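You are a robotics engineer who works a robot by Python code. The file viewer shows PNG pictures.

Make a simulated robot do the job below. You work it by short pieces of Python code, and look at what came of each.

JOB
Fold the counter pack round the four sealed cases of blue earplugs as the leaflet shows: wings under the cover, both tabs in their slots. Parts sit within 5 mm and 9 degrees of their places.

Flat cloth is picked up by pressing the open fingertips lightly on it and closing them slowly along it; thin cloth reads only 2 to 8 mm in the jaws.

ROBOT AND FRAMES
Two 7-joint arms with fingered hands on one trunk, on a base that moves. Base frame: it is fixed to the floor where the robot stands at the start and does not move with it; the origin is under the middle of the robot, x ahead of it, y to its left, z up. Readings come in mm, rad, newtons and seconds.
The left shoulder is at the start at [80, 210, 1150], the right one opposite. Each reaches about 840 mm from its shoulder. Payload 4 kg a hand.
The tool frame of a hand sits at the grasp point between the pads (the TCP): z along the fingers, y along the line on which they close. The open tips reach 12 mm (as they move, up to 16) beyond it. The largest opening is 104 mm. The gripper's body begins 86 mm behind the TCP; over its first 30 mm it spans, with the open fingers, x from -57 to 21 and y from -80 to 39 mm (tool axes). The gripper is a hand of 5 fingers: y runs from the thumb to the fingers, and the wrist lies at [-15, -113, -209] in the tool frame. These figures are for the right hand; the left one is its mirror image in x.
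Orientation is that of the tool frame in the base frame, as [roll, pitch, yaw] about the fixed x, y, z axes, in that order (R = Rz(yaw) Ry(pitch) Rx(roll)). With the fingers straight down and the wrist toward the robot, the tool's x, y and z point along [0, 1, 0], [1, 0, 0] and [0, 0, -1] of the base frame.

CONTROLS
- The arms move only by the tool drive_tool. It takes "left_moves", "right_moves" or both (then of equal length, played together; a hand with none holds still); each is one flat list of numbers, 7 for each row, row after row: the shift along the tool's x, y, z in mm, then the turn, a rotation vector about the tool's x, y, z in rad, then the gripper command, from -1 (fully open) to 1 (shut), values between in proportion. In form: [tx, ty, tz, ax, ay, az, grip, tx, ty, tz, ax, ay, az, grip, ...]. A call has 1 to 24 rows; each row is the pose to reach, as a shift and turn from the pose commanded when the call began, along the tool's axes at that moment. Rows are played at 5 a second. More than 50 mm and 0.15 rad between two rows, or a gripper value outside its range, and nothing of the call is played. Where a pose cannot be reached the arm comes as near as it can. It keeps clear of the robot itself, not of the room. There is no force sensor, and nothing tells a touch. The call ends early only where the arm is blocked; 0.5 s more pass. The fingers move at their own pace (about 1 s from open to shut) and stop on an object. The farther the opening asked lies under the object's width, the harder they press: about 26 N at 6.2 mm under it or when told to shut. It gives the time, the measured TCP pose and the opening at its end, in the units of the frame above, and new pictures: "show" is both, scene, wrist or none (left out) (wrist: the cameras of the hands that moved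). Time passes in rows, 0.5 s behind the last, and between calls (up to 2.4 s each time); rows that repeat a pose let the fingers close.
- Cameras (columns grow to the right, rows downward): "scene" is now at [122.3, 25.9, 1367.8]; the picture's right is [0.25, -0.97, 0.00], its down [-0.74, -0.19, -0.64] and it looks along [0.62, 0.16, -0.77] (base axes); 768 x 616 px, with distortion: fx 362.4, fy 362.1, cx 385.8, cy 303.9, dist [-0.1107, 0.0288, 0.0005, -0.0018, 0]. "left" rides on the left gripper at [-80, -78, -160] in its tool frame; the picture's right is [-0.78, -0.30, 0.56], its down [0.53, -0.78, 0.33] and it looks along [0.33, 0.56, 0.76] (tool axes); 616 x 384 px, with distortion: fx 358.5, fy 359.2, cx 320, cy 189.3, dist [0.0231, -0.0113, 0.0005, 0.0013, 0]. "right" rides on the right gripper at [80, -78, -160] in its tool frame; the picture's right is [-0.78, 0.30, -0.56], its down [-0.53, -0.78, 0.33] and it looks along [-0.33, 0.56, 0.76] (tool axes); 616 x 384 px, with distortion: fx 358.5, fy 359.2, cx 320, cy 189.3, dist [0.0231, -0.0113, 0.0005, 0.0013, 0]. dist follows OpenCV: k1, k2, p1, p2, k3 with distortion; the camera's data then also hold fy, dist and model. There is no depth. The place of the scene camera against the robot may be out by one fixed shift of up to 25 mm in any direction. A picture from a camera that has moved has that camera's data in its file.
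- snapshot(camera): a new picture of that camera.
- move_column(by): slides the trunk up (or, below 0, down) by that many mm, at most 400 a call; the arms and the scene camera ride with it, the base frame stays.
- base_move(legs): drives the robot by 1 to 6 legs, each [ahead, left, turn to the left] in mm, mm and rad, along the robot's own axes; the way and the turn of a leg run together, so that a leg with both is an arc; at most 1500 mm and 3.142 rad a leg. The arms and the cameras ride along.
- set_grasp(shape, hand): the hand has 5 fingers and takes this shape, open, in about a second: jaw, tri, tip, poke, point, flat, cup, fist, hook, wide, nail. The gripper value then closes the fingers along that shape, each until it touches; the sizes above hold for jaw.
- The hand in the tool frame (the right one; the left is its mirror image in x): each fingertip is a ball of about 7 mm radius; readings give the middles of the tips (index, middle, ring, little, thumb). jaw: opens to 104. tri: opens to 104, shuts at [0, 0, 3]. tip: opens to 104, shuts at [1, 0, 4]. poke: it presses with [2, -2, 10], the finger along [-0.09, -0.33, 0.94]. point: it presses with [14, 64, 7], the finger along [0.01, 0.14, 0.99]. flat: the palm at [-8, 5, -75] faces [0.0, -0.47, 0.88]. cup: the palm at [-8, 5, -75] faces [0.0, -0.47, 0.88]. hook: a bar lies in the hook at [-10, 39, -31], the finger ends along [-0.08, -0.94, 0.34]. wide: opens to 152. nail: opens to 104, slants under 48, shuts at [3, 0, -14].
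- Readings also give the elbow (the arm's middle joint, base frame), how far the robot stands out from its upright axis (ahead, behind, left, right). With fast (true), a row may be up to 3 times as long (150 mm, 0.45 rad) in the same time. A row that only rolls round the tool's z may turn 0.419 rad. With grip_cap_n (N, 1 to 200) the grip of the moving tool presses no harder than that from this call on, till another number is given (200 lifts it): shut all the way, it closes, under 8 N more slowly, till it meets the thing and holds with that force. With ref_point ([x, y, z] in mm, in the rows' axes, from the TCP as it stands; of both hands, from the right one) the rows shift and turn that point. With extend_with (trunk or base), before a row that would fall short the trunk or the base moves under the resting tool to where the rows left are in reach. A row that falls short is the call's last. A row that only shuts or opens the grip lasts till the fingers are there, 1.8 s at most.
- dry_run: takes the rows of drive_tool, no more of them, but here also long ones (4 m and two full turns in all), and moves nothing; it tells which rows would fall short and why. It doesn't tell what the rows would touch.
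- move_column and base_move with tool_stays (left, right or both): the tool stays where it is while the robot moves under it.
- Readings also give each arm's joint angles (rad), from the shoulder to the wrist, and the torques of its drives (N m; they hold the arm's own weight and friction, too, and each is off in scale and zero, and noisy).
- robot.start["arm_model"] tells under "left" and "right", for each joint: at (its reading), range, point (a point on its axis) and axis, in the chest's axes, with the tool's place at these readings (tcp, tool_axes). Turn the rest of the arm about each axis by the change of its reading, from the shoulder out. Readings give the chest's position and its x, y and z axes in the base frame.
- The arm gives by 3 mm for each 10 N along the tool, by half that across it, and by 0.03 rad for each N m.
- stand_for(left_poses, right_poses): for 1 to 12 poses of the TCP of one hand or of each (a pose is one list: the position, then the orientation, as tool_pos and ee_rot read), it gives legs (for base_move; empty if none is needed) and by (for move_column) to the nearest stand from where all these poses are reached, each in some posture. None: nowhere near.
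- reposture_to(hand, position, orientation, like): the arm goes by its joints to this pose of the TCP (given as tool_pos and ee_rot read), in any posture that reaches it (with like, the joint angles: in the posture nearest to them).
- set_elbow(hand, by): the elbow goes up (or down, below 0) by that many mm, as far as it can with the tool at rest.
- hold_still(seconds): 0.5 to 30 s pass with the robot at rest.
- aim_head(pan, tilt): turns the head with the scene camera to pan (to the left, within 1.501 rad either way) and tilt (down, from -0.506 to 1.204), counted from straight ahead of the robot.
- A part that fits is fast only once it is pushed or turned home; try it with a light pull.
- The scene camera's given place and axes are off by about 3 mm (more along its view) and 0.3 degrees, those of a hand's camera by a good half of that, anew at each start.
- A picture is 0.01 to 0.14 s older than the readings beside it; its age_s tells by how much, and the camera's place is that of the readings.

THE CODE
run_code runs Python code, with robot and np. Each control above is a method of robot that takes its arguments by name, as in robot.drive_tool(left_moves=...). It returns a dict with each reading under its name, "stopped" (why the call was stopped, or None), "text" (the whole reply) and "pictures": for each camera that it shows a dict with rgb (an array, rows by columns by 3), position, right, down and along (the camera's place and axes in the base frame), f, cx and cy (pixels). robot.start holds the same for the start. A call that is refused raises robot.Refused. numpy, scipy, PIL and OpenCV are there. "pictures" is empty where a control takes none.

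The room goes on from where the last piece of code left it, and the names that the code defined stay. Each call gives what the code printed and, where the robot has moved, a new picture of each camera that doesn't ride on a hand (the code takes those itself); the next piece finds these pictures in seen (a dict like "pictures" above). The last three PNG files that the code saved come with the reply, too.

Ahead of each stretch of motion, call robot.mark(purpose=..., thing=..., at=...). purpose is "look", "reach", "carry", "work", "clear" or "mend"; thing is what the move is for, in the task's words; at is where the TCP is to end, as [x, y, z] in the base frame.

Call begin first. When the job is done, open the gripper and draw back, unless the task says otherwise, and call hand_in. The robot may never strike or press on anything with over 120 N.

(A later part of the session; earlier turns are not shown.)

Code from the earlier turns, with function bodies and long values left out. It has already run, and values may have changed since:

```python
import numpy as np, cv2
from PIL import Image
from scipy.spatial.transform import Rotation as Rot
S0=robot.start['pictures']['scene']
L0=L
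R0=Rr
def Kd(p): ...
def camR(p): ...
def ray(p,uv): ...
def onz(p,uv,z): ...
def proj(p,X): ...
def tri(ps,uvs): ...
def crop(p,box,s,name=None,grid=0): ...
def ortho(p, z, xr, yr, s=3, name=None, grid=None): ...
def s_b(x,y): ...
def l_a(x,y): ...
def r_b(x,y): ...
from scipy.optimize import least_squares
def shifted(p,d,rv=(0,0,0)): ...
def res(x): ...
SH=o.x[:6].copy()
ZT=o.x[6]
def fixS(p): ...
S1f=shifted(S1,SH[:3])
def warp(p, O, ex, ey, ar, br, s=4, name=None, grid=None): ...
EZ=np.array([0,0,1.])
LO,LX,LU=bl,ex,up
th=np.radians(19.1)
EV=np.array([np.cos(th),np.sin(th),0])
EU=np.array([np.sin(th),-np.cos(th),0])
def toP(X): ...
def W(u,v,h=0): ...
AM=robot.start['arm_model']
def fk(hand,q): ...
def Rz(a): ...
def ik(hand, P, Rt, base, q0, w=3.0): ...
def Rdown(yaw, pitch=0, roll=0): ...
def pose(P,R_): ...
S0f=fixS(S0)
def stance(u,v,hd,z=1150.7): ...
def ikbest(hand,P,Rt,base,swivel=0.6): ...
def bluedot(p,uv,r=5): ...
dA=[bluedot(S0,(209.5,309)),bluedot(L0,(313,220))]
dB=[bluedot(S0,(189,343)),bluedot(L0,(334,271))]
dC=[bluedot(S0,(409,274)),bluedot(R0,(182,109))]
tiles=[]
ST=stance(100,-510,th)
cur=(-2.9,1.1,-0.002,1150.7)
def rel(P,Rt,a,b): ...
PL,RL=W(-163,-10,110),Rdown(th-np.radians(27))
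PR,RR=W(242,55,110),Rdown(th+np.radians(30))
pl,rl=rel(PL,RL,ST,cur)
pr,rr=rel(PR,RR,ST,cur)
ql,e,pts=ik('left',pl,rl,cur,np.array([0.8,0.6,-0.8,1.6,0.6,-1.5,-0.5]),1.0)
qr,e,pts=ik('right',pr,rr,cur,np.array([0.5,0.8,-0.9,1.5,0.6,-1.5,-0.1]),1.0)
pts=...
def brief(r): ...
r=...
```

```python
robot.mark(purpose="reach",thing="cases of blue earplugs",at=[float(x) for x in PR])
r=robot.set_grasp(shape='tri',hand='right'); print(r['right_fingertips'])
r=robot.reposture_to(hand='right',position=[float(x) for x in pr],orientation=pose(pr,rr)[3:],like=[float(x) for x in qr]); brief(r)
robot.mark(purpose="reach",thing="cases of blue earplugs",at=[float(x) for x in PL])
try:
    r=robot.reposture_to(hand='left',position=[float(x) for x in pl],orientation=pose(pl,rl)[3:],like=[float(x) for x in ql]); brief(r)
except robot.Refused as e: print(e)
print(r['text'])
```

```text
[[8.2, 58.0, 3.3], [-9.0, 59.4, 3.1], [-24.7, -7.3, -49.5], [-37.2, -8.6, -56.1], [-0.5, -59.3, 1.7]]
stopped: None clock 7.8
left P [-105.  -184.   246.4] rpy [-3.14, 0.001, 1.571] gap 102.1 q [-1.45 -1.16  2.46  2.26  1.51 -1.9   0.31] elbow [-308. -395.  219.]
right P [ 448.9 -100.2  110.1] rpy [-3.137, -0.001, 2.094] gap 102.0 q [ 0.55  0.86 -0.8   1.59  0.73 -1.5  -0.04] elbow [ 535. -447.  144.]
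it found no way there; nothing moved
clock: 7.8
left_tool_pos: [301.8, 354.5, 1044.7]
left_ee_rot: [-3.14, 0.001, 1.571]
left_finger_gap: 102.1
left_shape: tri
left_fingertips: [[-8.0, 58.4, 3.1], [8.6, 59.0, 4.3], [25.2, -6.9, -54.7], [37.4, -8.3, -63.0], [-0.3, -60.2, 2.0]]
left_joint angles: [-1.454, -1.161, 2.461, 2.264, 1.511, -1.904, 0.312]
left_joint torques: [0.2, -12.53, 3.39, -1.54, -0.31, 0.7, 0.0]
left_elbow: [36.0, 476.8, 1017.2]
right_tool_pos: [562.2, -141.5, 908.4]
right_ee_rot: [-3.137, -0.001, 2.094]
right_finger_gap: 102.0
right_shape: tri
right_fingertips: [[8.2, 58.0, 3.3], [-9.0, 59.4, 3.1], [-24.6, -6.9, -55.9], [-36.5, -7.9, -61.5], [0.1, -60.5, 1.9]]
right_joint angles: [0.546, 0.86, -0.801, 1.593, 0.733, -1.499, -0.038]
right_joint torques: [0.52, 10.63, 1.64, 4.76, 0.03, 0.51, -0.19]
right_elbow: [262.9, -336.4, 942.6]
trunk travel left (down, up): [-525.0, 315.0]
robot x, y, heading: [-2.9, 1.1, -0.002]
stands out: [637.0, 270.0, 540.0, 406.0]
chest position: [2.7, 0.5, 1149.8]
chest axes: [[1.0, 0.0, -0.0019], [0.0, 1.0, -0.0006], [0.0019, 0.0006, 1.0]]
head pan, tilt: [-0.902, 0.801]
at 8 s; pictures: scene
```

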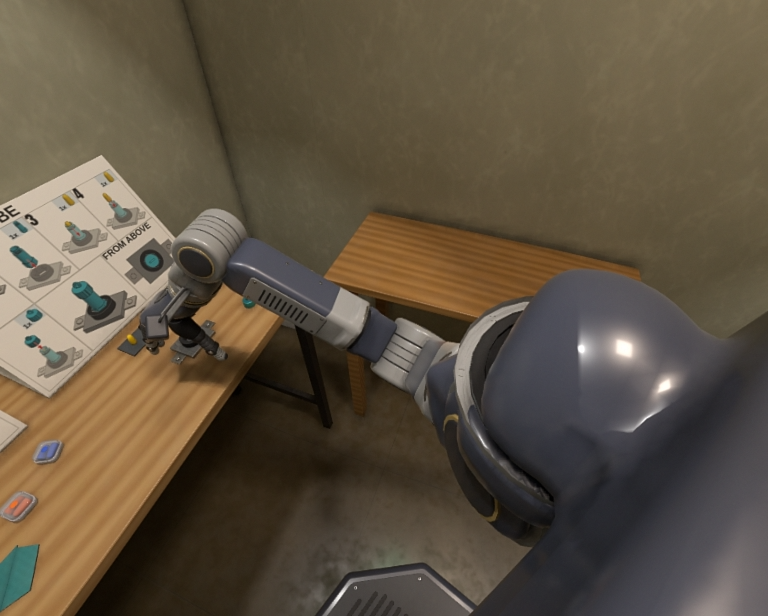

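```python
q0=np.array(r['left_joint angles']); o=np.array([2.4,1.9,1150.7])
def ikq1(hand,P,Rt,base,q0,q1):
    B=Rz(base[2]); o=np.array([base[0],base[1],base[3]])+B@np.array([5.3,0.8,0])
    Pc=B.T@(P-o); Rc=B.T@Rt; rg=np.array(AM[hand]['range']); q0=np.clip(q0,rg[:,0]+1e-3,rg[:,1]-1e-3)
    def f(q):
        p,R_,_,_=fk(hand,q); return np.r_[p-Pc,300*Rot.from_matrix(R_@Rc.T).as_rotvec(),300*(q[0]-q1)]
    s=least_squares(f,q0,bounds=(rg[:,0],rg[:,1]),max_nfev=60); return s.x,np.linalg.norm(s.fun)
cands=[]
for P in ([497,263,908],[450,263,900],[420,280,880],[400,290,870]):
  for q1 in (-0.8,-0.4,0,0.4,0.8,1.1):
    P=np.array(P,float); q,e=ikq1('left',P,rl,cur,np.array([q1,0.5,0.3-q1,1.9,0.2,-1.6,-0.2]),q1)
    if e>1: continue
    ps=np.array([fk('left',q0+t*(q-q0))[0]+o for t in np.linspace(0,1,21)]); el=np.array([fk('left',q0+t*(q-q0))[2][3]+o for t in np.linspace(0,1,21)])
    d=ps[-1]-ps[0]; d/=np.linalg.norm(d); dev=np.linalg.norm((ps-ps[0])-np.outer((ps-ps[0])@d,d),axis=1).max()
    print(P,q.round(2),'dev',round(dev),'sink',round(P[2]-ps[:,2].min()),'min elbow y',el[:,1].min().round(),el[-1].round()); cands.append((P,q))
```

```text
[497. 263. 908.] [-0.4   0.89  1.06  1.79 -0.2  -1.94 -1.17] dev 218 sink 132 min elbow y 104.0 [283. 106. 955.]
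[497. 263. 908.] [ 0.    0.62  0.46  1.79  0.25 -1.93 -0.77] dev 224 sink 119 min elbow y 177.0 [241. 201. 897.]
[497. 263. 908.] [ 0.4   0.58 -0.06  1.79  0.51 -1.85 -0.54] dev 231 sink 107 min elbow y 198.0 [216. 269. 889.]
[497. 263. 908.] [ 0.8   0.65 -0.58  1.79  0.74 -1.7  -0.34] dev 227 sink 84 min elbow y 201.0 [191. 339. 903.]
[497. 263. 908.] [ 1.1   0.88 -1.05  1.79  0.99 -1.47 -0.15] dev 208 sink 54 min elbow y 202.0 [167. 418. 952.]
[450. 263. 900.] [ 0.    0.5   0.49  1.96  0.32 -1.99 -0.77] dev 202 sink 96 min elbow y 183.0 [209. 201. 880.]
[450. 263. 900.] [ 0.4   0.45  0.01  1.96  0.51 -1.92 -0.58] dev 213 sink 90 min elbow y 199.0 [185. 254. 873.]
[450. 263. 900.] [ 0.8   0.49 -0.47  1.96  0.68 -1.81 -0.42] dev 216 sink 77 min elbow y 199.0 [163. 308. 879.]
[450. 263. 900.] [ 1.1   0.62 -0.87  1.96  0.85 -1.67 -0.27] dev 207 sink 59 min elbow y 198.0 [142. 364. 900.]
[420. 280. 880.] [ 0.    0.4   0.59  2.02  0.37 -1.99 -0.85] dev 180 sink 74 min elbow y 187.0 [183. 199. 869.]
[420. 280. 880.] [ 0.4   0.34  0.12  2.02  0.52 -1.93 -0.7 ] dev 196 sink 73 min elbow y 199.0 [158. 240. 862.]
[420. 280. 880.] [ 0.8   0.36 -0.34  2.02  0.65 -1.85 -0.58] dev 206 sink 65 min elbow y 195.0 [138. 278. 864.]
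[420. 280. 880.] [ 1.1   0.43 -0.7   2.02  0.76 -1.76 -0.47] dev 205 sink 53 min elbow y 191.0 [119. 314. 872.]
[400. 290. 870.] [ 0.    0.34  0.66  2.05  0.41 -2.   -0.9 ] dev 166 sink 62 min elbow y 189.0 [167. 198. 864.]
[400. 290. 870.] [ 0.4   0.29  0.2   2.05  0.54 -1.94 -0.77] dev 184 sink 63 min elbow y 198.0 [143. 232. 858.]
[400. 290. 870.] [ 0.8   0.29 -0.25  2.05  0.64 -1.87 -0.67] dev 197 sink 58 min elbow y 192.0 [124. 262. 858.]
[400. 290. 870.] [ 1.1   0.33 -0.6   2.05  0.72 -1.81 -0.59] dev 201 sink 50 min elbow y 186.0 [108. 288. 862.]
at 8 s; pictures: none, as the robot has not moved
```

```python
from scipy.spatial.transform import Slerp
from scipy.interpolate import PchipInterpolator
LAST=r
def meas(r,h): return np.array(r[h+'_tool_pos'],float),Rot.from_euler('xyz',r[h+'_ee_rot']).as_matrix()
CMD={h:meas(r,h) for h in ('left','right')}; GR={'left':-1.0,'right':-1.0}
def sync(r):
    for h in ('left','right'): CMD[h]=meas(r,h)
def torows(h,poses):
    P0,R0_=CMD[h]; out=[]
    for P,Rt,g in poses:
        out+=list(R0_.T@(P-P0))+list(Rot.from_matrix(R0_.T@Rt).as_rotvec())+[float(np.clip(g,-1,1))]
    return [float(x) for x in out]
def seg(a,b,n=None,step=40,rstep=0.13):
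    d=np.linalg.norm(b[0]-a[0]); rv=Rot.from_matrix(a[1].T@b[1]).as_rotvec()
    if n is None: n=max(1,int(np.ceil(d/step)),int(np.ceil(np.linalg.norm(rv)/rstep)))
    return [(a[0]+(b[0]-a[0])*t,a[1]@Rot.from_rotvec(rv*t).as_matrix(),a[2]+(b[2]-a[2])*t) for t in np.arange(1,n+1)/n]
def now(h): return (CMD[h][0],CMD[h][1],GR[h])
print(robot.dry_run(left_moves=torows('left',seg(now('left'),(pl,rl,-1))))['text'])
rng=np.random.default_rng(0); good=[]
for i in range(150):
    P=np.array([rng.uniform(380,520),rng.uniform(180,330),rng.uniform(880,950)]); yaw=rng.uniform(-0.6,0.2); q1=rng.uniform(0.3,1.3); Rt=Rdown(yaw,rng.uniform(0,0.3))
    q,e=ikq1('left',P,Rt,cur,np.array([q1,0.5,0.3-q1,1.9,0.2,-1.6,-0.2]),q1)
    if e>1: continue
    ps=np.array([fk('left',q0+t*(q-q0))[0]+o for t in np.linspace(0,1,13)])
    d=ps[-1]-ps[0]; d/=np.linalg.norm(d); dev=np.linalg.norm((ps-ps[0])-np.outer((ps-ps[0])@d,d),axis=1).max(); sk=P[2]-ps[:,2].min()
    good.append((max(dev/200,sk/50),P,Rt,q,dev,sk,yaw))
good.sort(key=lambda x:x[0])
for g in good[:10]: print(round(g[0],2),g[1].round(),g[3].round(2),round(g[4]),round(g[5]),round(g[6],2),g[2][:,2].round(2))
```

```text
left hand would fall short: row 7 (row 7: joint 1, 2 at its end (1 is at the shoulder); short by 20.0 mm and 0.035 rad; another posture of the arm reaches the last pose; with extend_with the robot looks for a place from which the rows are in reach)
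left fingertips at the last pose, as now bent (base frame): [[544.0, 230.0, 905.0], [553.0, 245.0, 904.0], [502.0, 289.0, 963.0], [506.0, 300.0, 970.0], [443.0, 291.0, 906.0]]
0.92 [481. 240. 915.] [ 1.23  0.98 -1.26  1.93  1.04 -1.31  0.04] 185 42 -0.44 [ 0.05 -0.03 -1.  ]
0.97 [513. 185. 885.] [ 0.97  0.8  -1.12  1.79  0.9  -1.34 -0.12] 193 38 -0.58 [ 0.06 -0.04 -1.  ]
0.97 [453. 244. 883.] [ 1.25  0.62 -1.11  1.99  0.83 -1.5  -0.19] 194 38 -0.44 [ 0.04 -0.02 -1.  ]
1.03 [500. 217. 890.] [ 1.01  0.79 -1.22  1.95  0.53 -1.46  0.46] 207 51 -0.06 [ 0.05 -0.   -1.  ]
1.08 [519. 297. 914.] [ 1.18  1.01 -1.18  1.75  0.99 -1.33  0.07] 216 53 -0.26 [ 0.03 -0.01 -1.  ]
1.16 [469. 220. 883.] [ 1.11  0.34 -0.81  1.97  0.88 -1.44 -0.59] 210 58 -0.59 [ 0.23 -0.15 -0.96]
1.19 [500. 185. 931.] [ 1.16  1.25 -1.48  1.96  1.05 -1.    0.35] 238 41 -0.46 [ 0.14 -0.07 -0.99]
1.21 [397. 191. 917.] [ 1.11  0.58 -1.04  2.24  0.77 -1.74  0.01] 181 60 -0.47 [ 0.01 -0.   -1.  ]
1.21 [500. 200. 916.] [ 1.09  0.87 -1.25  1.99  0.73 -1.33  0.31] 194 61 -0.28 [ 0.13 -0.04 -0.99]
1.25 [396. 280. 880.] [ 0.72  0.21 -0.1   2.13  0.7  -1.83 -0.71] 190 62 -0.45 [ 0.1  -0.05 -0.99]
at 8 s; pictures: scene
```

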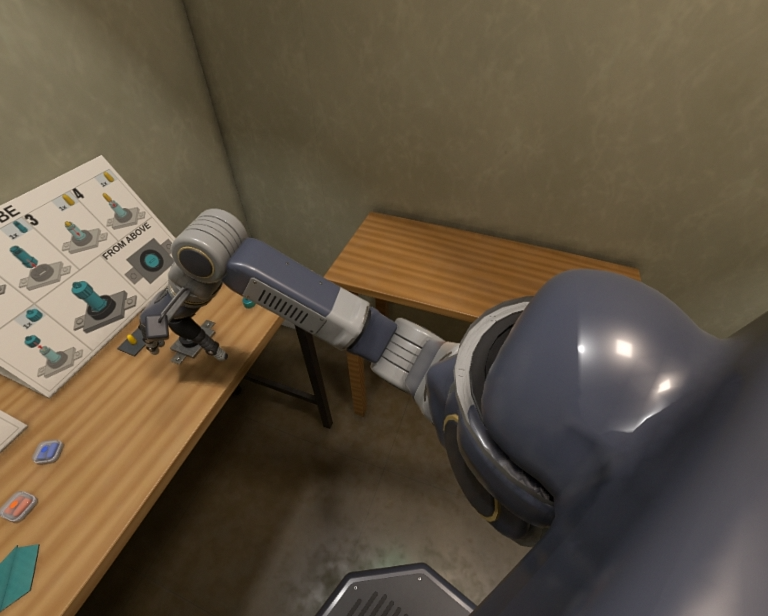

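```python
done=False
for P,q1 in (([490,245,900],1.15),([485,240,905],1.22),([500,215,890],1.05)):
    P=np.array(P,float); q,e=ikq1('left',P,rl,cur,np.array([q1,0.9,-1.2,1.9,1.0,-1.3,0]),q1)
    ps=np.array([fk('left',q0+t*(q-q0))[0]+o for t in np.linspace(0,1,13)]); print(q.round(2),e,toP(ps).round().tolist())
    robot.mark(purpose="reach",thing="cases of blue earplugs",at=[float(x) for x in P])
    try:
        r=robot.reposture_to(hand='left',position=[float(x) for x in P],orientation=pose(P,rl)[3:],like=[float(x) for x in q]); brief(r); done=True; break
    except robot.Refused as ex: print(ex)
if done:
    print(r['stands out'])
    # arc leg: chord along mid heading
    dx,dy=ST[0]-cur[0],ST[1]-cur[1]; dth=ST[2]-cur[2]
    c=Rz(-cur[2]-dth/2)@np.array([dx,dy,0])*(dth/2)/np.sin(dth/2); print(c,dth)
    robot.mark(purpose="reach",thing="cases of blue earplugs",at=[float(x) for x in PL])
    r=robot.base_move(legs=[[float(c[0]),float(c[1]),float(dth)]]); brief(r); print(r['robot x, y, heading'])
    r=robot.aim_head(pan=0.1,tilt=0.95); sync(r); LAST=r
```

```text
[ 1.15  0.93 -1.19  1.83  1.02 -1.38 -0.05] 1.21755657091174e-12 [[-105.0, -185.0, 248.0], [-111.0, -212.0, 174.0], [-87.0, -243.0, 114.0], [-37.0, -262.0, 76.0], [26.0, -263.0, 63.0], [89.0, -245.0, 76.0], [140.0, -215.0, 106.0], [175.0, -181.0, 144.0], [193.0, -148.0, 176.0], [196.0, -118.0, 192.0], [179.0, -89.0, 184.0], [137.0, -61.0, 152.0], [59.0, -42.0, 102.0]]
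stopped: None clock 15.2
left P [ 61.1 -41.3 101.6] rpy [3.141, 0.002, 1.093] gap 102.1 q [ 1.15  0.95 -1.2   1.84  1.03 -1.37 -0.04] elbow [-232. -291.  174.]
right P [ 449.2 -100.2  110. ] rpy [-3.137, -0.003, 2.094] gap 102.0 q [ 0.55  0.86 -0.8   1.6   0.73 -1.5  -0.04] elbow [ 534. -452.  145.]
[637.0, 270.0, 513.0, 407.0]
[71.90691211 41.98921195  0.        ] 0.33535788713091697
stopped: None clock 17.1
left P [-145.6  -17.1  100.1] rpy [3.14, 0.005, 1.43] gap 102.1 q [ 1.16  0.95 -1.2   1.84  1.03 -1.37 -0.04] elbow [-335. -349.  172.]
right P [242.9  55.7 109.2] rpy [-3.137, 0.0, 2.429] gap 102.0 q [ 0.55  0.86 -0.8   1.6   0.73 -1.5  -0.04] elbow [ 438. -249.  145.]
[64.3, 54.2, 0.329]
at 19 s; pictures: scene
```

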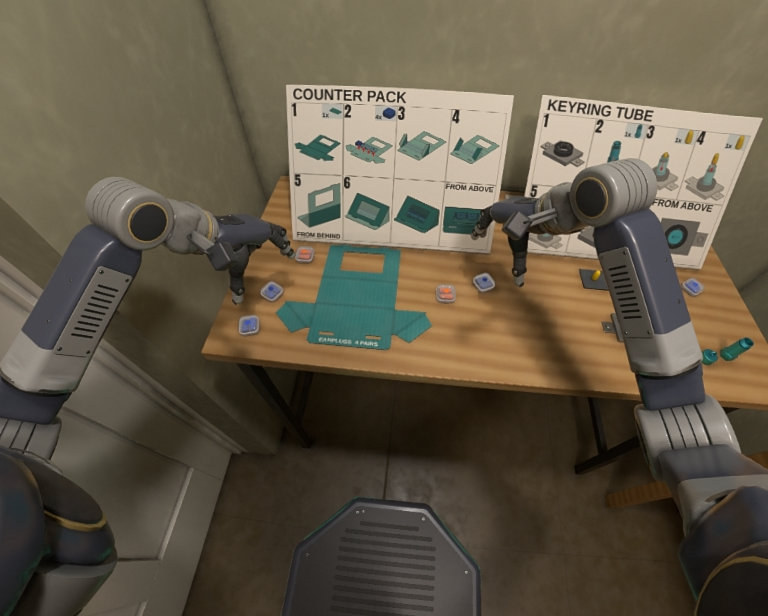

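```python
def snap(c): return robot.snapshot(camera=c)['pictures'][c]
L1=snap('left'); R1=snap('right'); S2=seen['scene']
Image.fromarray(np.vstack([L1['rgb'],R1['rgb']])).resize((924,1152),Image.BICUBIC).save('a.png')
warp(L1,W(0,0,0),EU,EV,(-230,100),(-130,170),4,'b.png',20)
warp(R1,W(0,0,0),EU,EV,(20,350),(-130,170),4,'c.png',20);
```

```text
at 19 s; pictures: a.png, b.png, c.png
```

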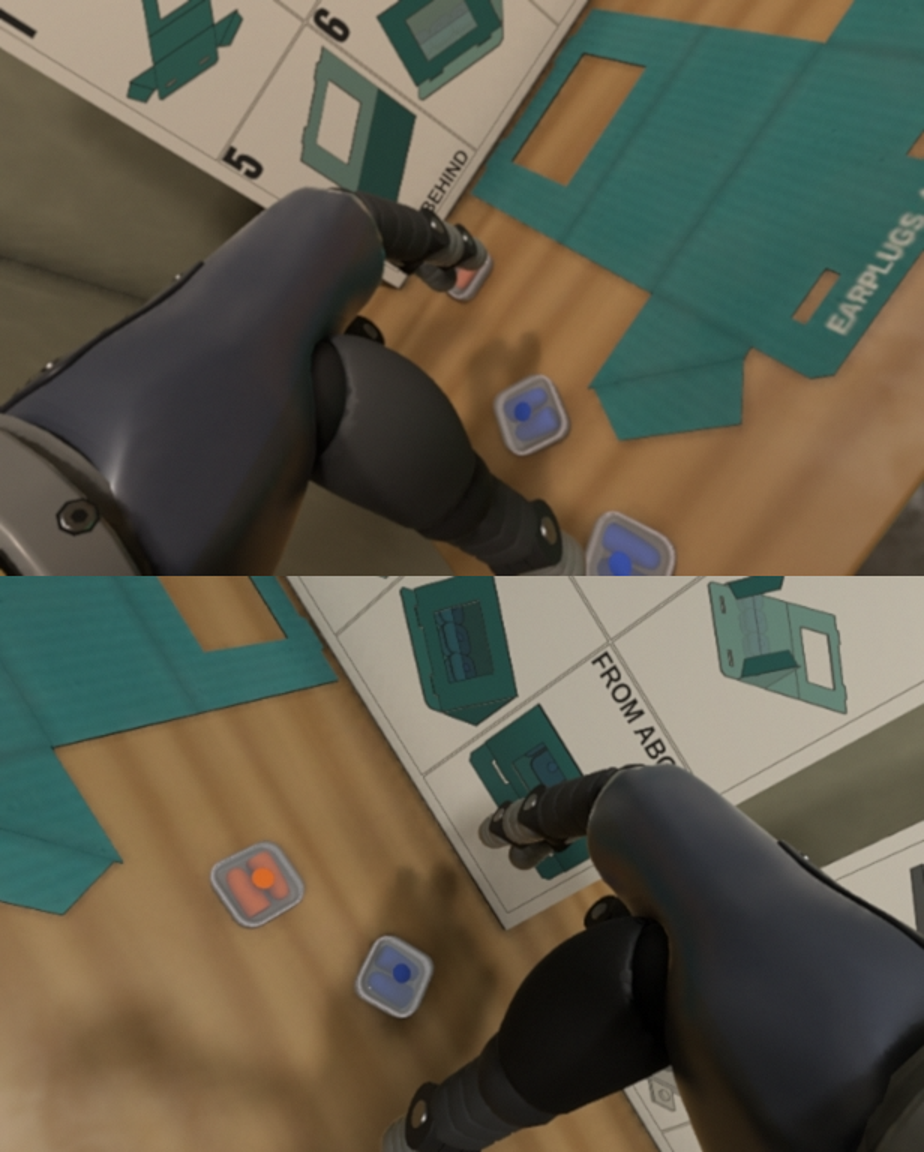

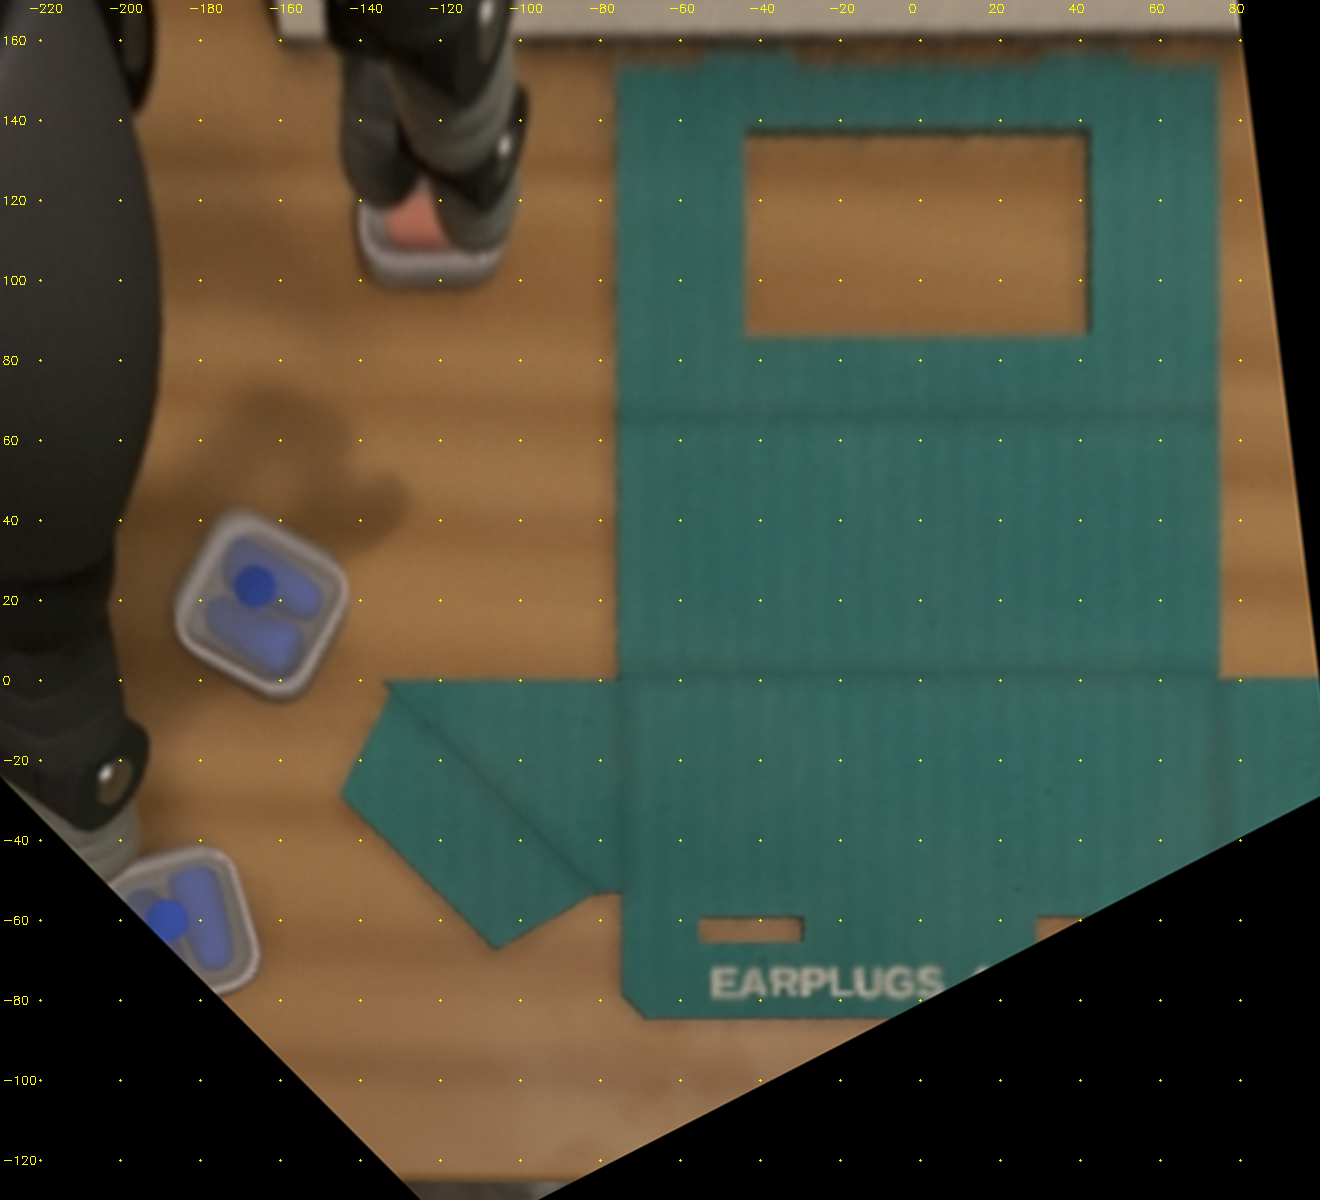

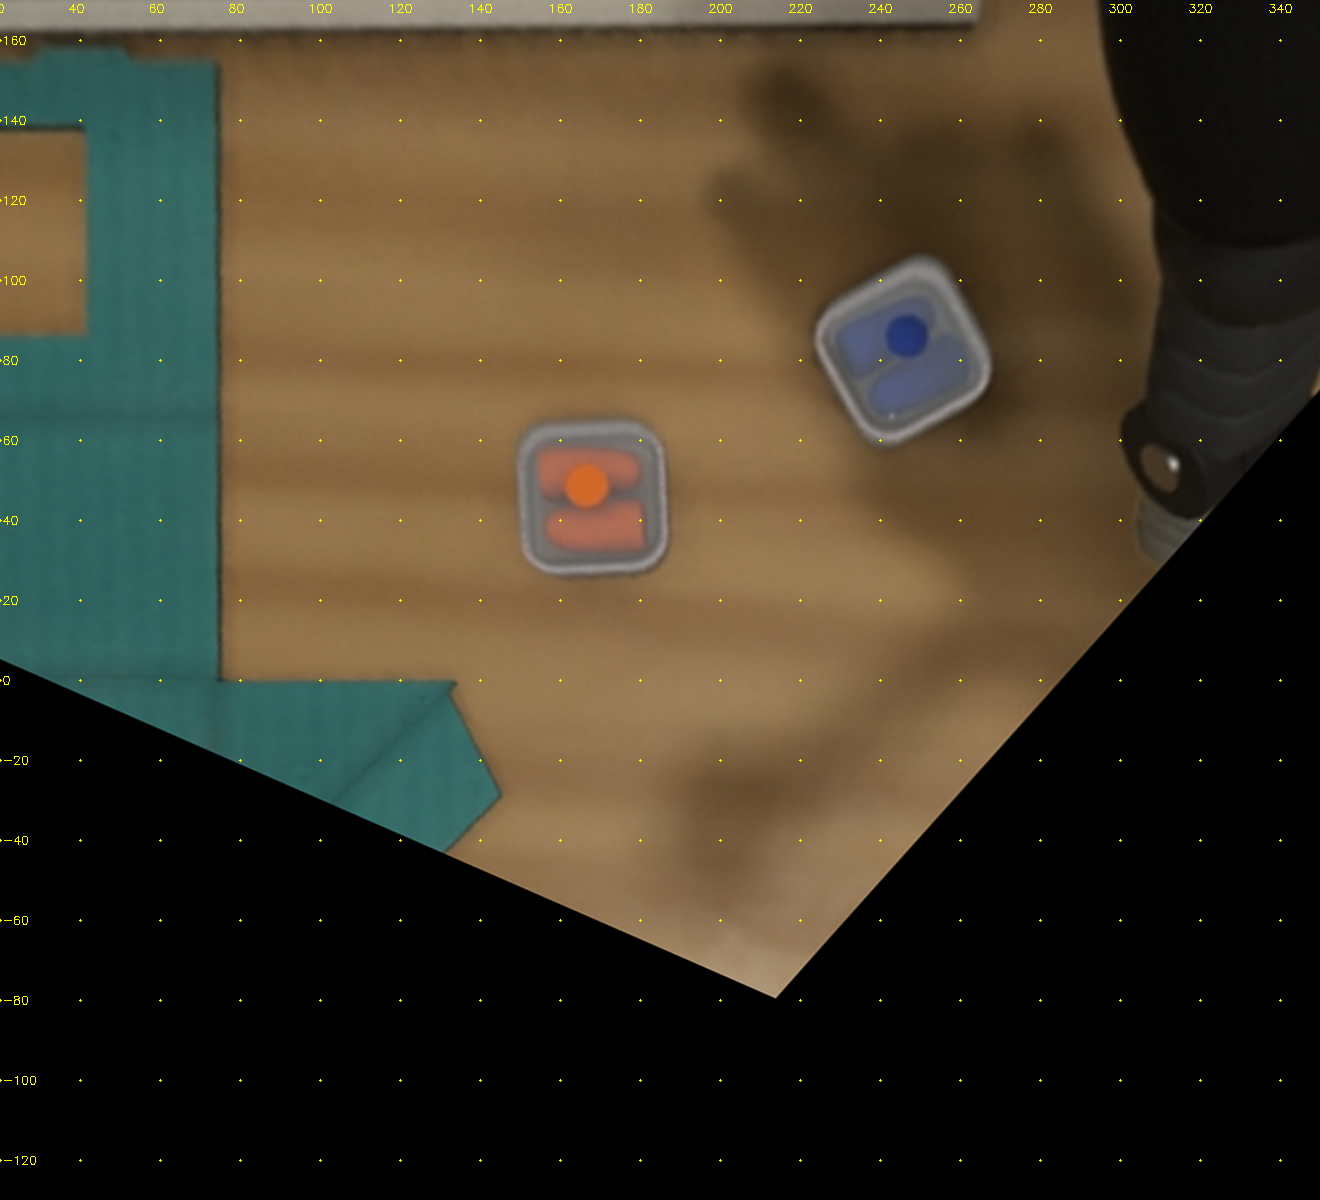

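```python
warp(R1,LO,LX,LU,(200,430),(10,260),5,'a.png')
S2f=shifted(S2,Rz(0.33)@SH[:3])
warp(S2f,LO,LX,LU,(0,430),(140,280),3.5,'b.png')
dA1=bluedot(L1,(348,274),7); dC1=bluedot(R1,(267.5,264.5),7)
print('A',toP(tri([L0,L1],[dA[1],dA1])[0]),toP(tri([S0f,L1],[dA[0],dA1])[0]),toP(tri([S2f,L1],[bluedot(S2,(271,289)),dA1])[0]))
print('C',toP(tri([R0,R1],[dC[1],dC1])[0]),toP(tri([S0f,R1],[dC[0],dC1])[0]),toP(tri([S2f,R1],[bluedot(S2,(484,279)),dC1])[0]))
def rsq(cx,cy,a,w=35,rc=6):
    pts=[]
    for k in range(4):
        c=np.array([(w/2-rc),(w/2-rc)])
        for t in np.linspace(0,np.pi/2,6):
            p=c+rc*np.array([np.cos(t),np.sin(t)]); ang=a+k*np.pi/2
            pts.append([cx+p[0]*np.cos(ang)-p[1]*np.sin(ang),cy+p[0]*np.sin(ang)+p[1]*np.cos(ang)])
    return np.array(pts)
def casetile(p,u,v,a,h,w=35,s=9,half=32):
    o=warp(p,W(u,v,h),EU,EV,(-half,half),(-half,half),s,None,10)
    q=rsq(0,0,np.radians(a),w); q=np.c_[(q[:,0]+half)*s,(half-q[:,1])*s]
    cv2.polylines(o,[np.round(q).astype(np.int32)],True,(0,255,0),1); return o
a1=toP(onz(L1,[dA1],ZT+14))[0]; c1=toP(onz(R1,[dC1],ZT+14))[0]; print(a1,c1)
Image.fromarray(np.vstack([np.hstack([casetile(L1,a1[0],a1[1],-29,h),casetile(R1,c1[0],c1[1],30,h)]) for h in (14,4)])).save('c.png')
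```

```text
A [-161.88751347   13.316866     17.77205085] [-162.11441601   14.54283662   15.88341138] [-157.75854815    1.76479172   37.6241139 ]
C [242.04961717  74.23717033  22.57880997] [243.07988024  79.13070879  13.06779302] [241.02979833  82.4278955    9.97458254]
[-162.61644683   15.44054562   14.        ] [244.25262434  78.56855194  14.        ]
at 19 s; pictures: a.png, b.png, c.png
```

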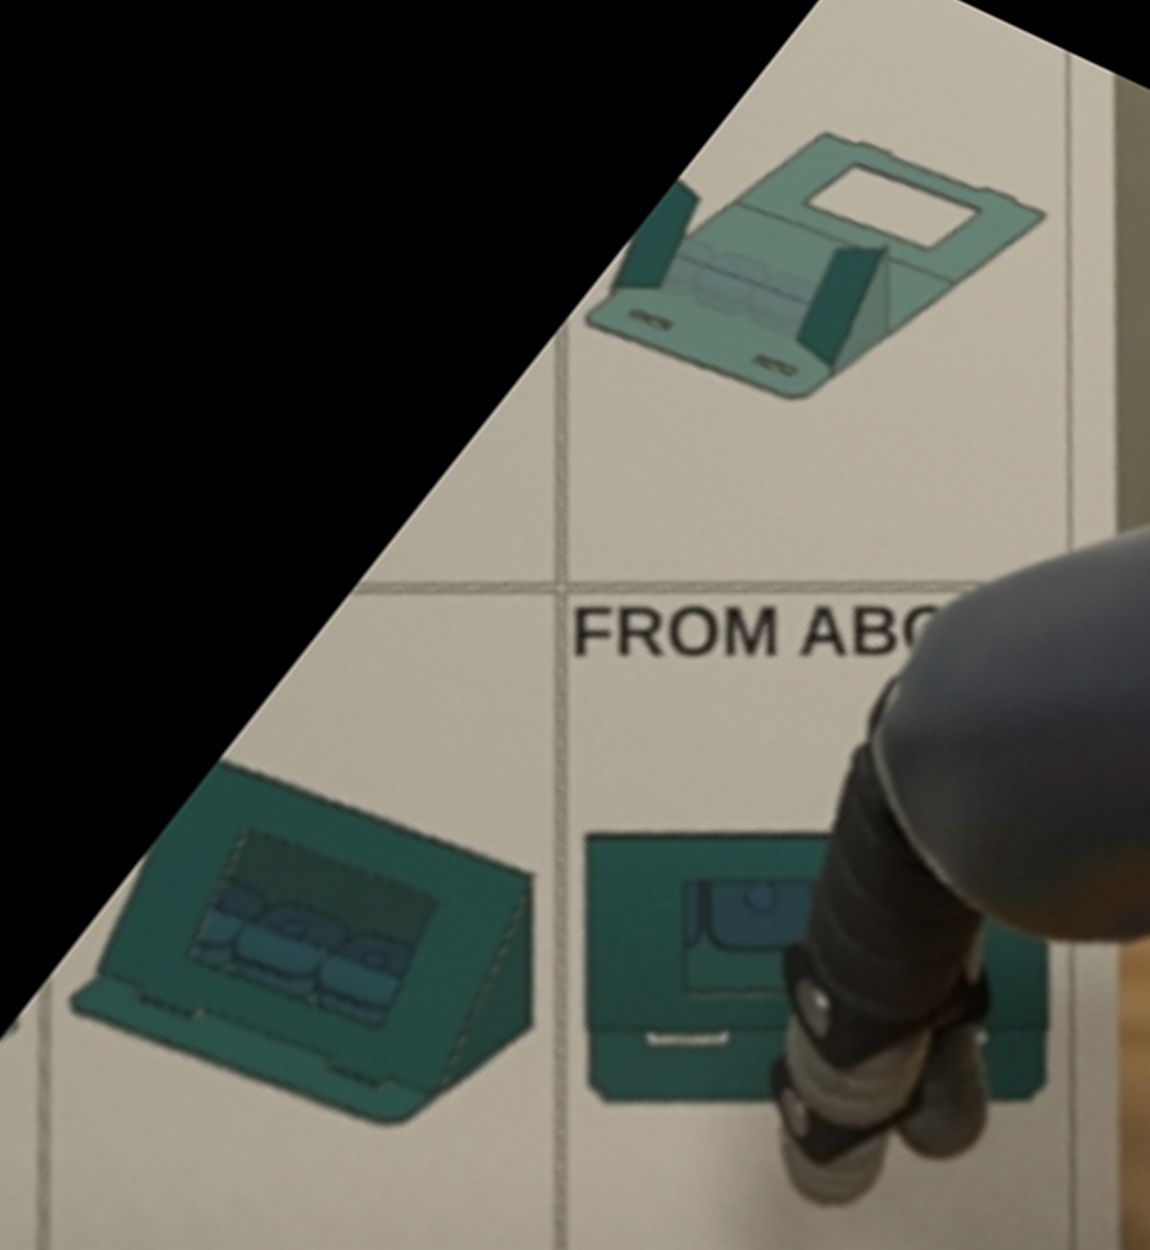

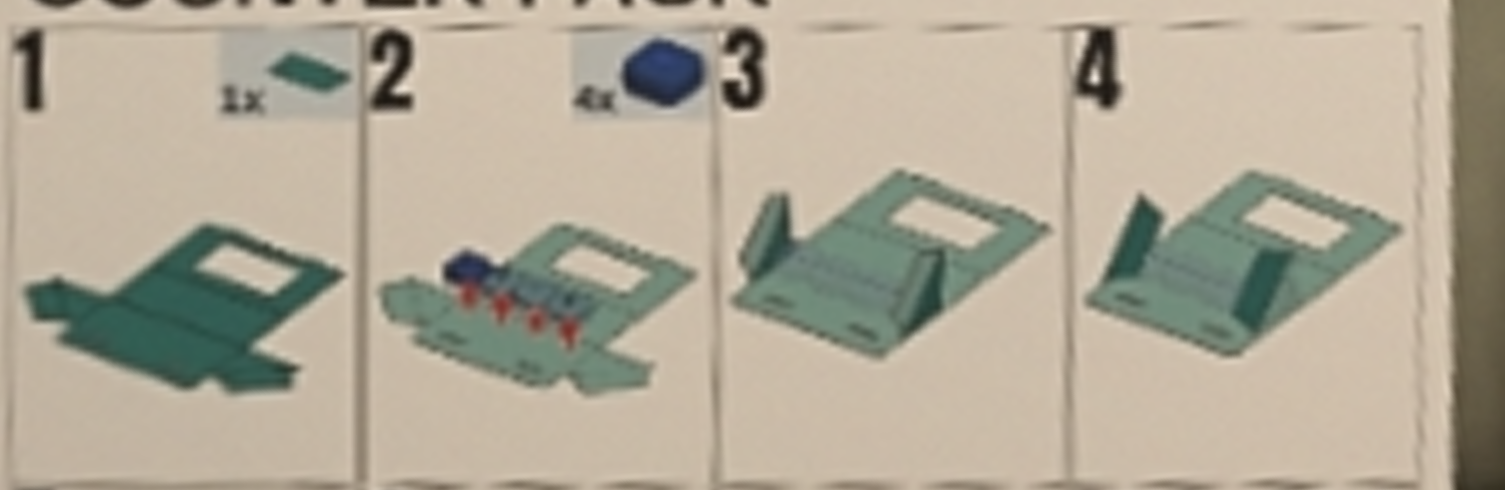

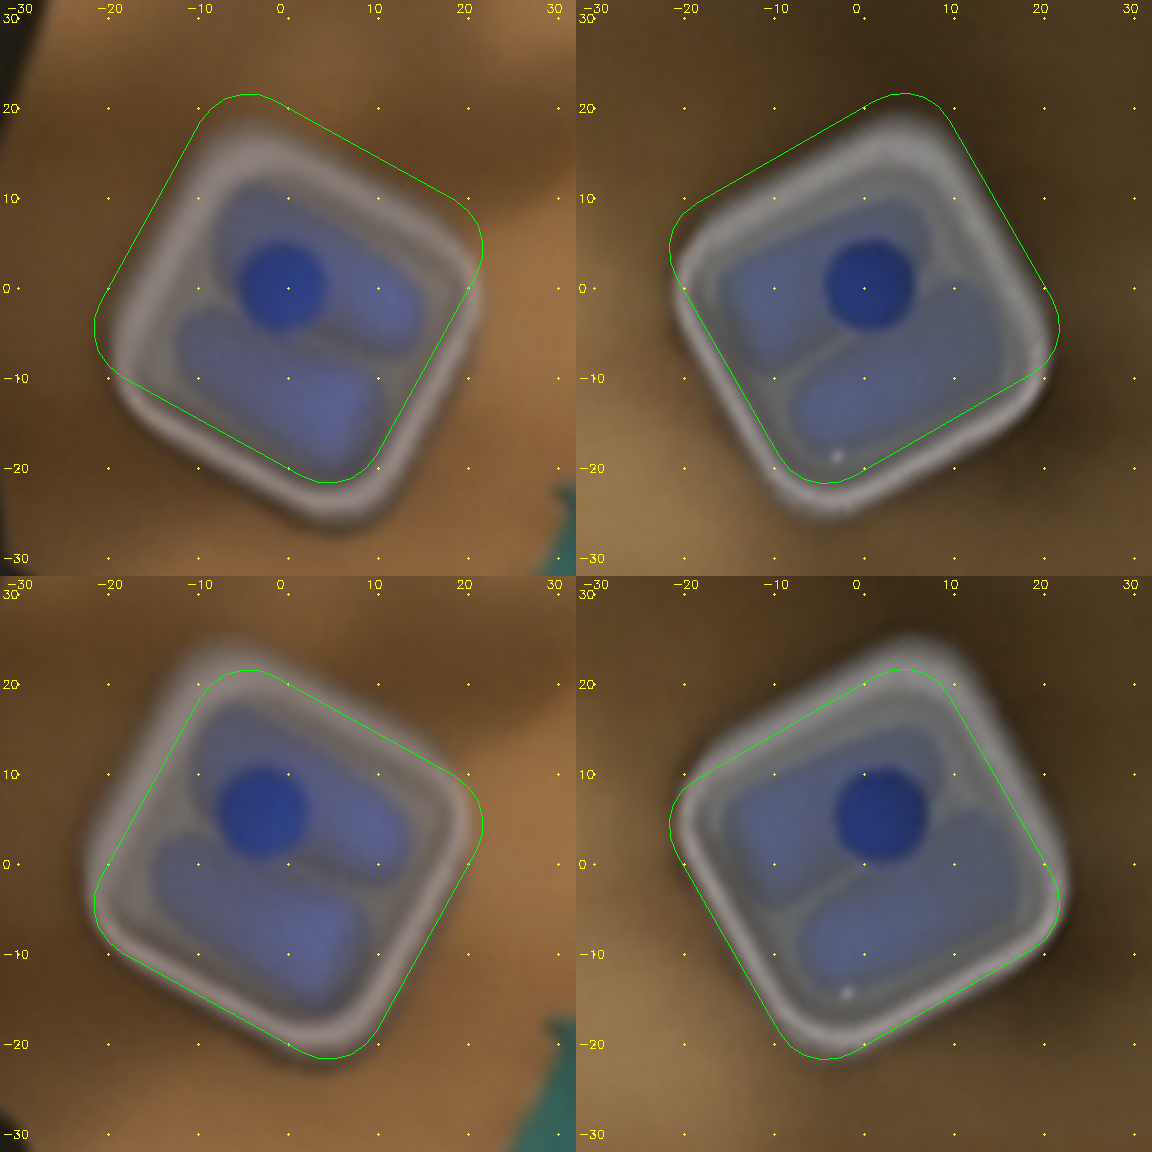

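```python
def gv(gap,full=102.): return 1-2*gap/full
def go(left=None,right=None,show='none',quiet=False,**kw):
    global LAST
    n=max(len(left or []),len(right or []))
    pl_={}
    for h,x in (('left',left),('right',right)):
        if x: pl_[h]=list(x)+[x[-1]]*(n-len(x))
    for i in range(0,n,24):
        a={h+'_moves':torows(h,x[i:i+24]) for h,x in pl_.items()}
        r=robot.drive_tool(show=show if i+24>=n else 'none',**a,**kw); LAST=r
        for h,x in pl_.items():
            e=x[i:i+24][-1]; CMD[h]=(e[0].copy(),e[1].copy()); GR[h]=e[2]
        if r['stopped']:
            print('STOPPED',r['stopped']); print(r['text']); return r
    if not quiet:
        for h in pl_:
            P,Rm=meas(r,h); print(h,'P',toP(P).round(1),'err',((P-CMD[h][0])@np.c_[EU,EV,EZ]).round(1),'rot err',Rot.from_matrix(CMD[h][1].T@Rm).as_rotvec().round(3),'gap',r[h+'_finger_gap'],'q',np.round(r[h+'_joint angles'],2),'elbow',toP(r[h+'_elbow']).round())
    return r
def tips(r,h):
    P,Rm=meas(r,h); return toP(P+np.array(r[h+'_fingertips'])@Rm.T)
def spline(start,wps,step=35,rstep=0.12,n=None,ease=0.5):
    # smooth path through waypoints (P,R,g), timed with gentle ends
    pts=[start]+list(wps); R0_=start[1]
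    Y=np.array([np.r_[p[0],Rot.from_matrix(R0_.T@p[1]).as_rotvec(),p[2]] for p in pts])
    d=np.maximum(np.maximum(np.linalg.norm(np.diff(Y[:,:3],axis=0),axis=1)/step,np.linalg.norm(np.diff(Y[:,3:6],axis=0),axis=1)/rstep),0.3)
    s=np.r_[0,np.cumsum(d)]; f=PchipInterpolator(s,Y)
    m=n or max(2,int(np.ceil(s[-1]*1.15)))
    while True:
        t=np.arange(0,m+1)/m; tt=(1-ease)*t+ease*(3*t*t-2*t**3); Z=f(tt*s[-1])
        Rs=Rot.from_rotvec(Z[:,3:6]); dr=(Rs[:-1].inv()*Rs[1:]).magnitude()
        if np.linalg.norm(np.diff(Z[:,:3],axis=0),axis=1).max()<47 and dr.max()<0.145: break
        m+=1
    return [(z[:3],R0_@Rot.from_rotvec(z[3:6]).as_matrix(),float(z[6])) for z in Z[1:]]
def Ry_(deg,pitch=0,roll=0): return Rdown(th+np.radians(deg),np.radians(pitch),np.radians(roll))
def both(lw,rw,**k):
    a=spline(now('left'),lw,**k); b=spline(now('right'),rw,**k); n=max(len(a),len(b)); k['n']=n
    return spline(now('left'),lw,**k),spline(now('right'),rw,**k)
def mark(p,t,P): robot.mark(purpose=p,thing=t,at=[float(x) for x in P])
A=(-162.5,14.4,-29); C=(244.5,78.0,30)
mark('reach','cases of blue earplugs',W(A[0],A[1],2))
a,b=both([(W(A[0],A[1],40),Ry_(A[2]),gv(54))],[(W(C[0],C[1],40),Ry_(C[2]),gv(54))],step=22)
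r=go(a,b,show='wrist')
for h in ('left','right'): print(r[h+'_fingertips']); print(tips(r,h).round(1))
L2=r['pictures']['left'];R2=r['pictures']['right']
Image.fromarray(np.vstack([L2['rgb'],R2['rgb']])).resize((924,1152),Image.BICUBIC).save('a.png')
Image.fromarray(np.hstack([casetile(L2,*A,7),casetile(R2,*C,7)])).save('b.png')
```

```text
left P [-160.4   15.1   40. ] err [ 2.1  0.7 -0. ] rot err [-0.005 -0.001  0.001] gap 54.2 q [ 1.13  0.87 -1.25  1.63  1.01 -1.23 -0.24] elbow [-320. -348.  153.]
right P [244.5  77.8  39.4] err [ 0.  -0.2 -0.6] rot err [ 0.005 -0.001 -0.001] gap 54.9 q [ 0.53  0.76 -0.83  1.44  0.67 -1.31 -0.15] elbow [ 425. -264.  124.]
[[-9.3, 33.7, 4.5], [9.3, 34.8, 4.3], [25.2, -6.9, -54.7], [36.4, -7.8, -62.8], [0.3, -34.5, 3.0]]
[[-135.9   40.1   35.6]
 [-151.6   50.1   35.8]
 [-185.9   21.1   94.6]
 [-196.2   25.8  102.7]
 [-177.4  -14.9   36.8]]
[[9.0, 35.1, 3.4], [-8.7, 34.6, 4.3], [-24.4, -6.9, -55.4], [-37.2, -7.7, -61.3], [-0.1, -35.1, 2.9]]
[[219.1 103.6  35.8]
 [234.7 112.1  34.9]
 [268.9  84.2  94.8]
 [280.4  90.  100.8]
 [262.2  47.4  36.6]]
at 21 s; pictures: scene, a.png, b.png
```

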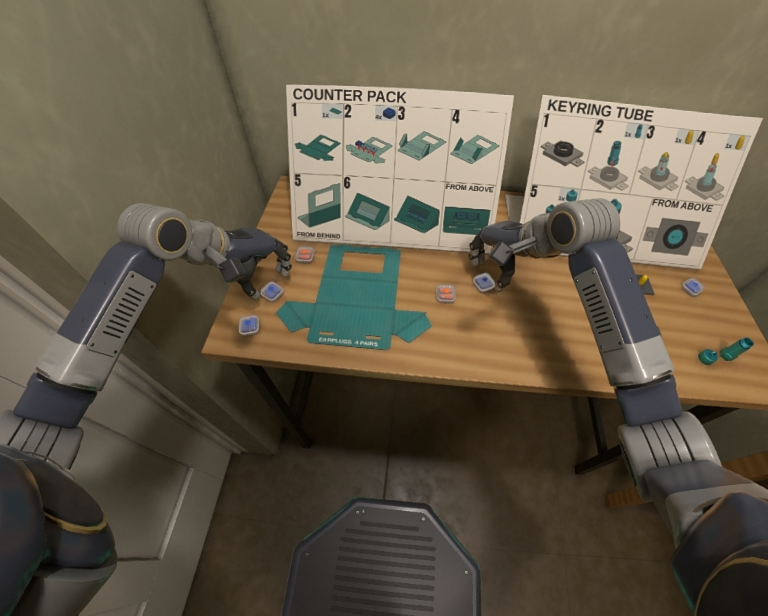

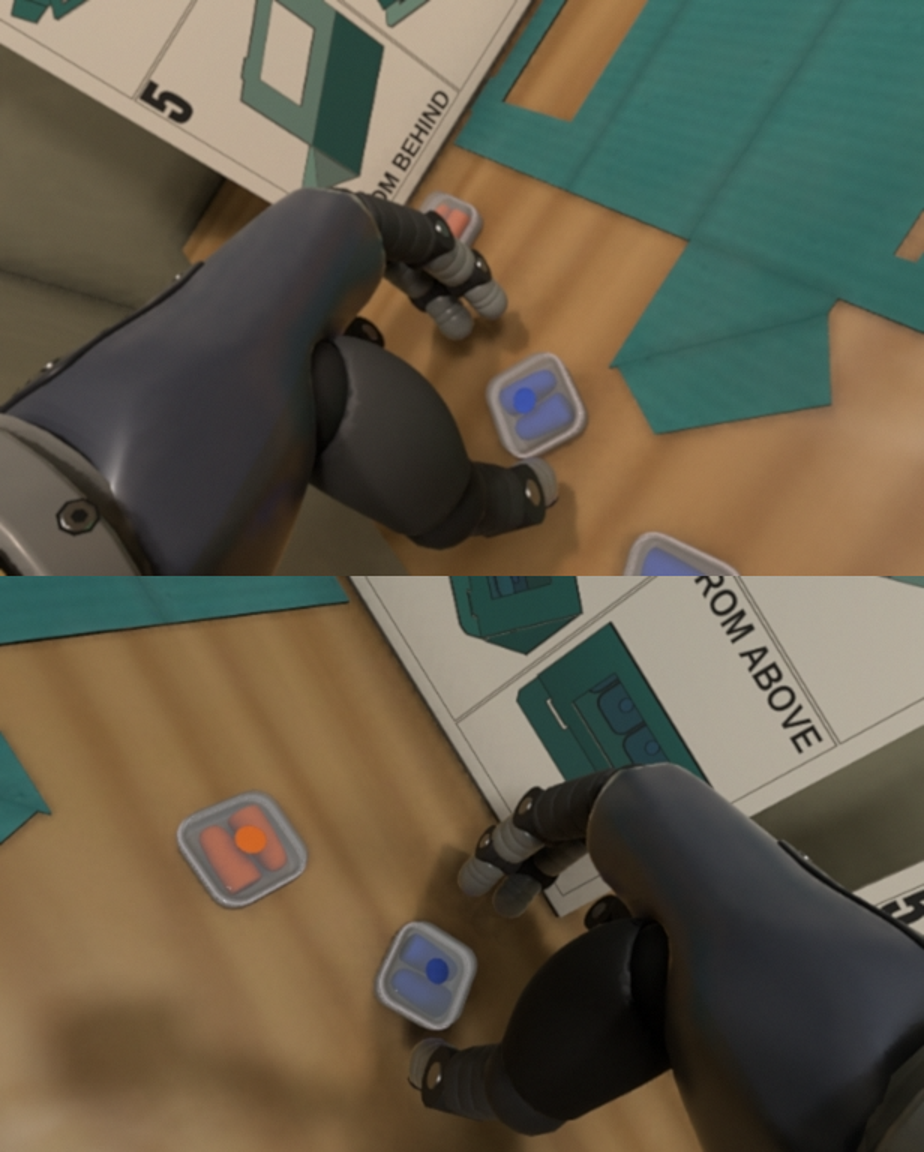

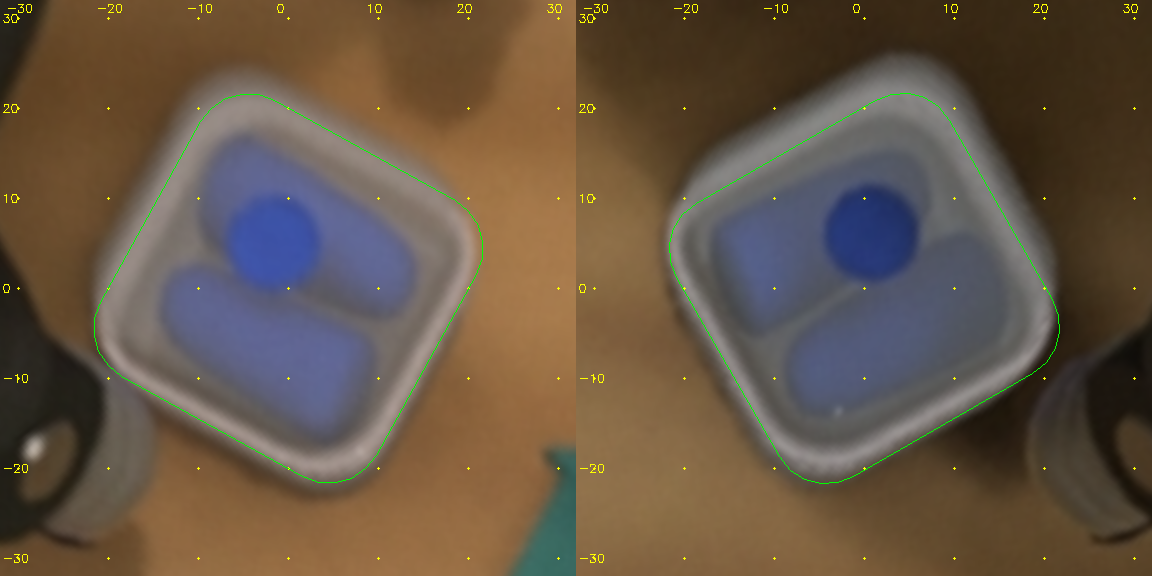

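```python
def resync(h,f=1.0):
    P,Rm=meas(LAST,h); P0,R0_=CMD[h]
    CMD[h]=(P0+f*(P-P0),R0_@Rot.from_rotvec(f*Rot.from_matrix(R0_.T@Rm).as_rotvec()).as_matrix())
resync('left',0.7); resync('right',0.5)
A=(-162.2,15.1,-28.5); C=(244.2,79.7,30.5); HG=11.5
mark('reach','cases of blue earplugs',W(A[0],A[1],HG))
a,b=both([(W(A[0],A[1],HG),Ry_(A[2]),gv(50))],[(W(C[0],C[1],HG),Ry_(C[2]),gv(50))],step=10)
a+=[(a[-1][0],a[-1][1],gv(26))]; b+=[(b[-1][0],b[-1][1],gv(26))]
r=go(a,b,show='wrist',grip_cap_n=10)
for h in ('left','right'): print(r[h+'_fingertips']); print(tips(r,h).round(1))
L3=r['pictures']['left'];R3=r['pictures']['right']
Image.fromarray(np.vstack([L3['rgb'],R3['rgb']])).resize((924,1152),Image.BICUBIC).save('a.png')
Image.fromarray(np.hstack([casetile(L3,*A,7),casetile(R3,*C,7)])).save('b.png')
```

```text
left P [-161.7   14.5   13.8] err [ 0.5 -0.6  2.3] rot err [0.001 0.003 0.002] gap 34.9 q [ 1.15  0.83 -1.3   1.6   0.97 -1.17 -0.26] elbow [-316. -355.  146.]
right P [245.6  79.   14. ] err [ 1.4 -0.7  2.5] rot err [-0.003  0.005 -0.002] gap 35.8 q [ 0.54  0.72 -0.84  1.4   0.67 -1.24 -0.2 ] elbow [ 420. -274.  116.]
[[-8.7, 24.4, 4.3], [8.7, 23.5, 3.3], [24.5, -7.0, -56.6], [36.5, -7.9, -63.6], [0.1, -23.1, 2.1]]
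[[-142.4   31.8    9.4]
 [-158.1   39.3   10.5]
 [-186.4   20.    70.5]
 [-197.3   25.    77.5]
 [-172.8   -5.7   11.7]]
[[8.8, 22.5, 3.1], [-9.2, 23.8, 3.1], [-24.1, -6.5, -57.2], [-37.3, -8.1, -64.5], [1.0, -23.7, 3.1]]
[[226.5  93.9  11. ]
 [241.4 104.2  10.9]
 [269.9  85.7  71. ]
 [282.2  91.   78.3]
 [256.7  58.1  10.8]]
at 23 s; pictures: scene, a.png, b.png
```

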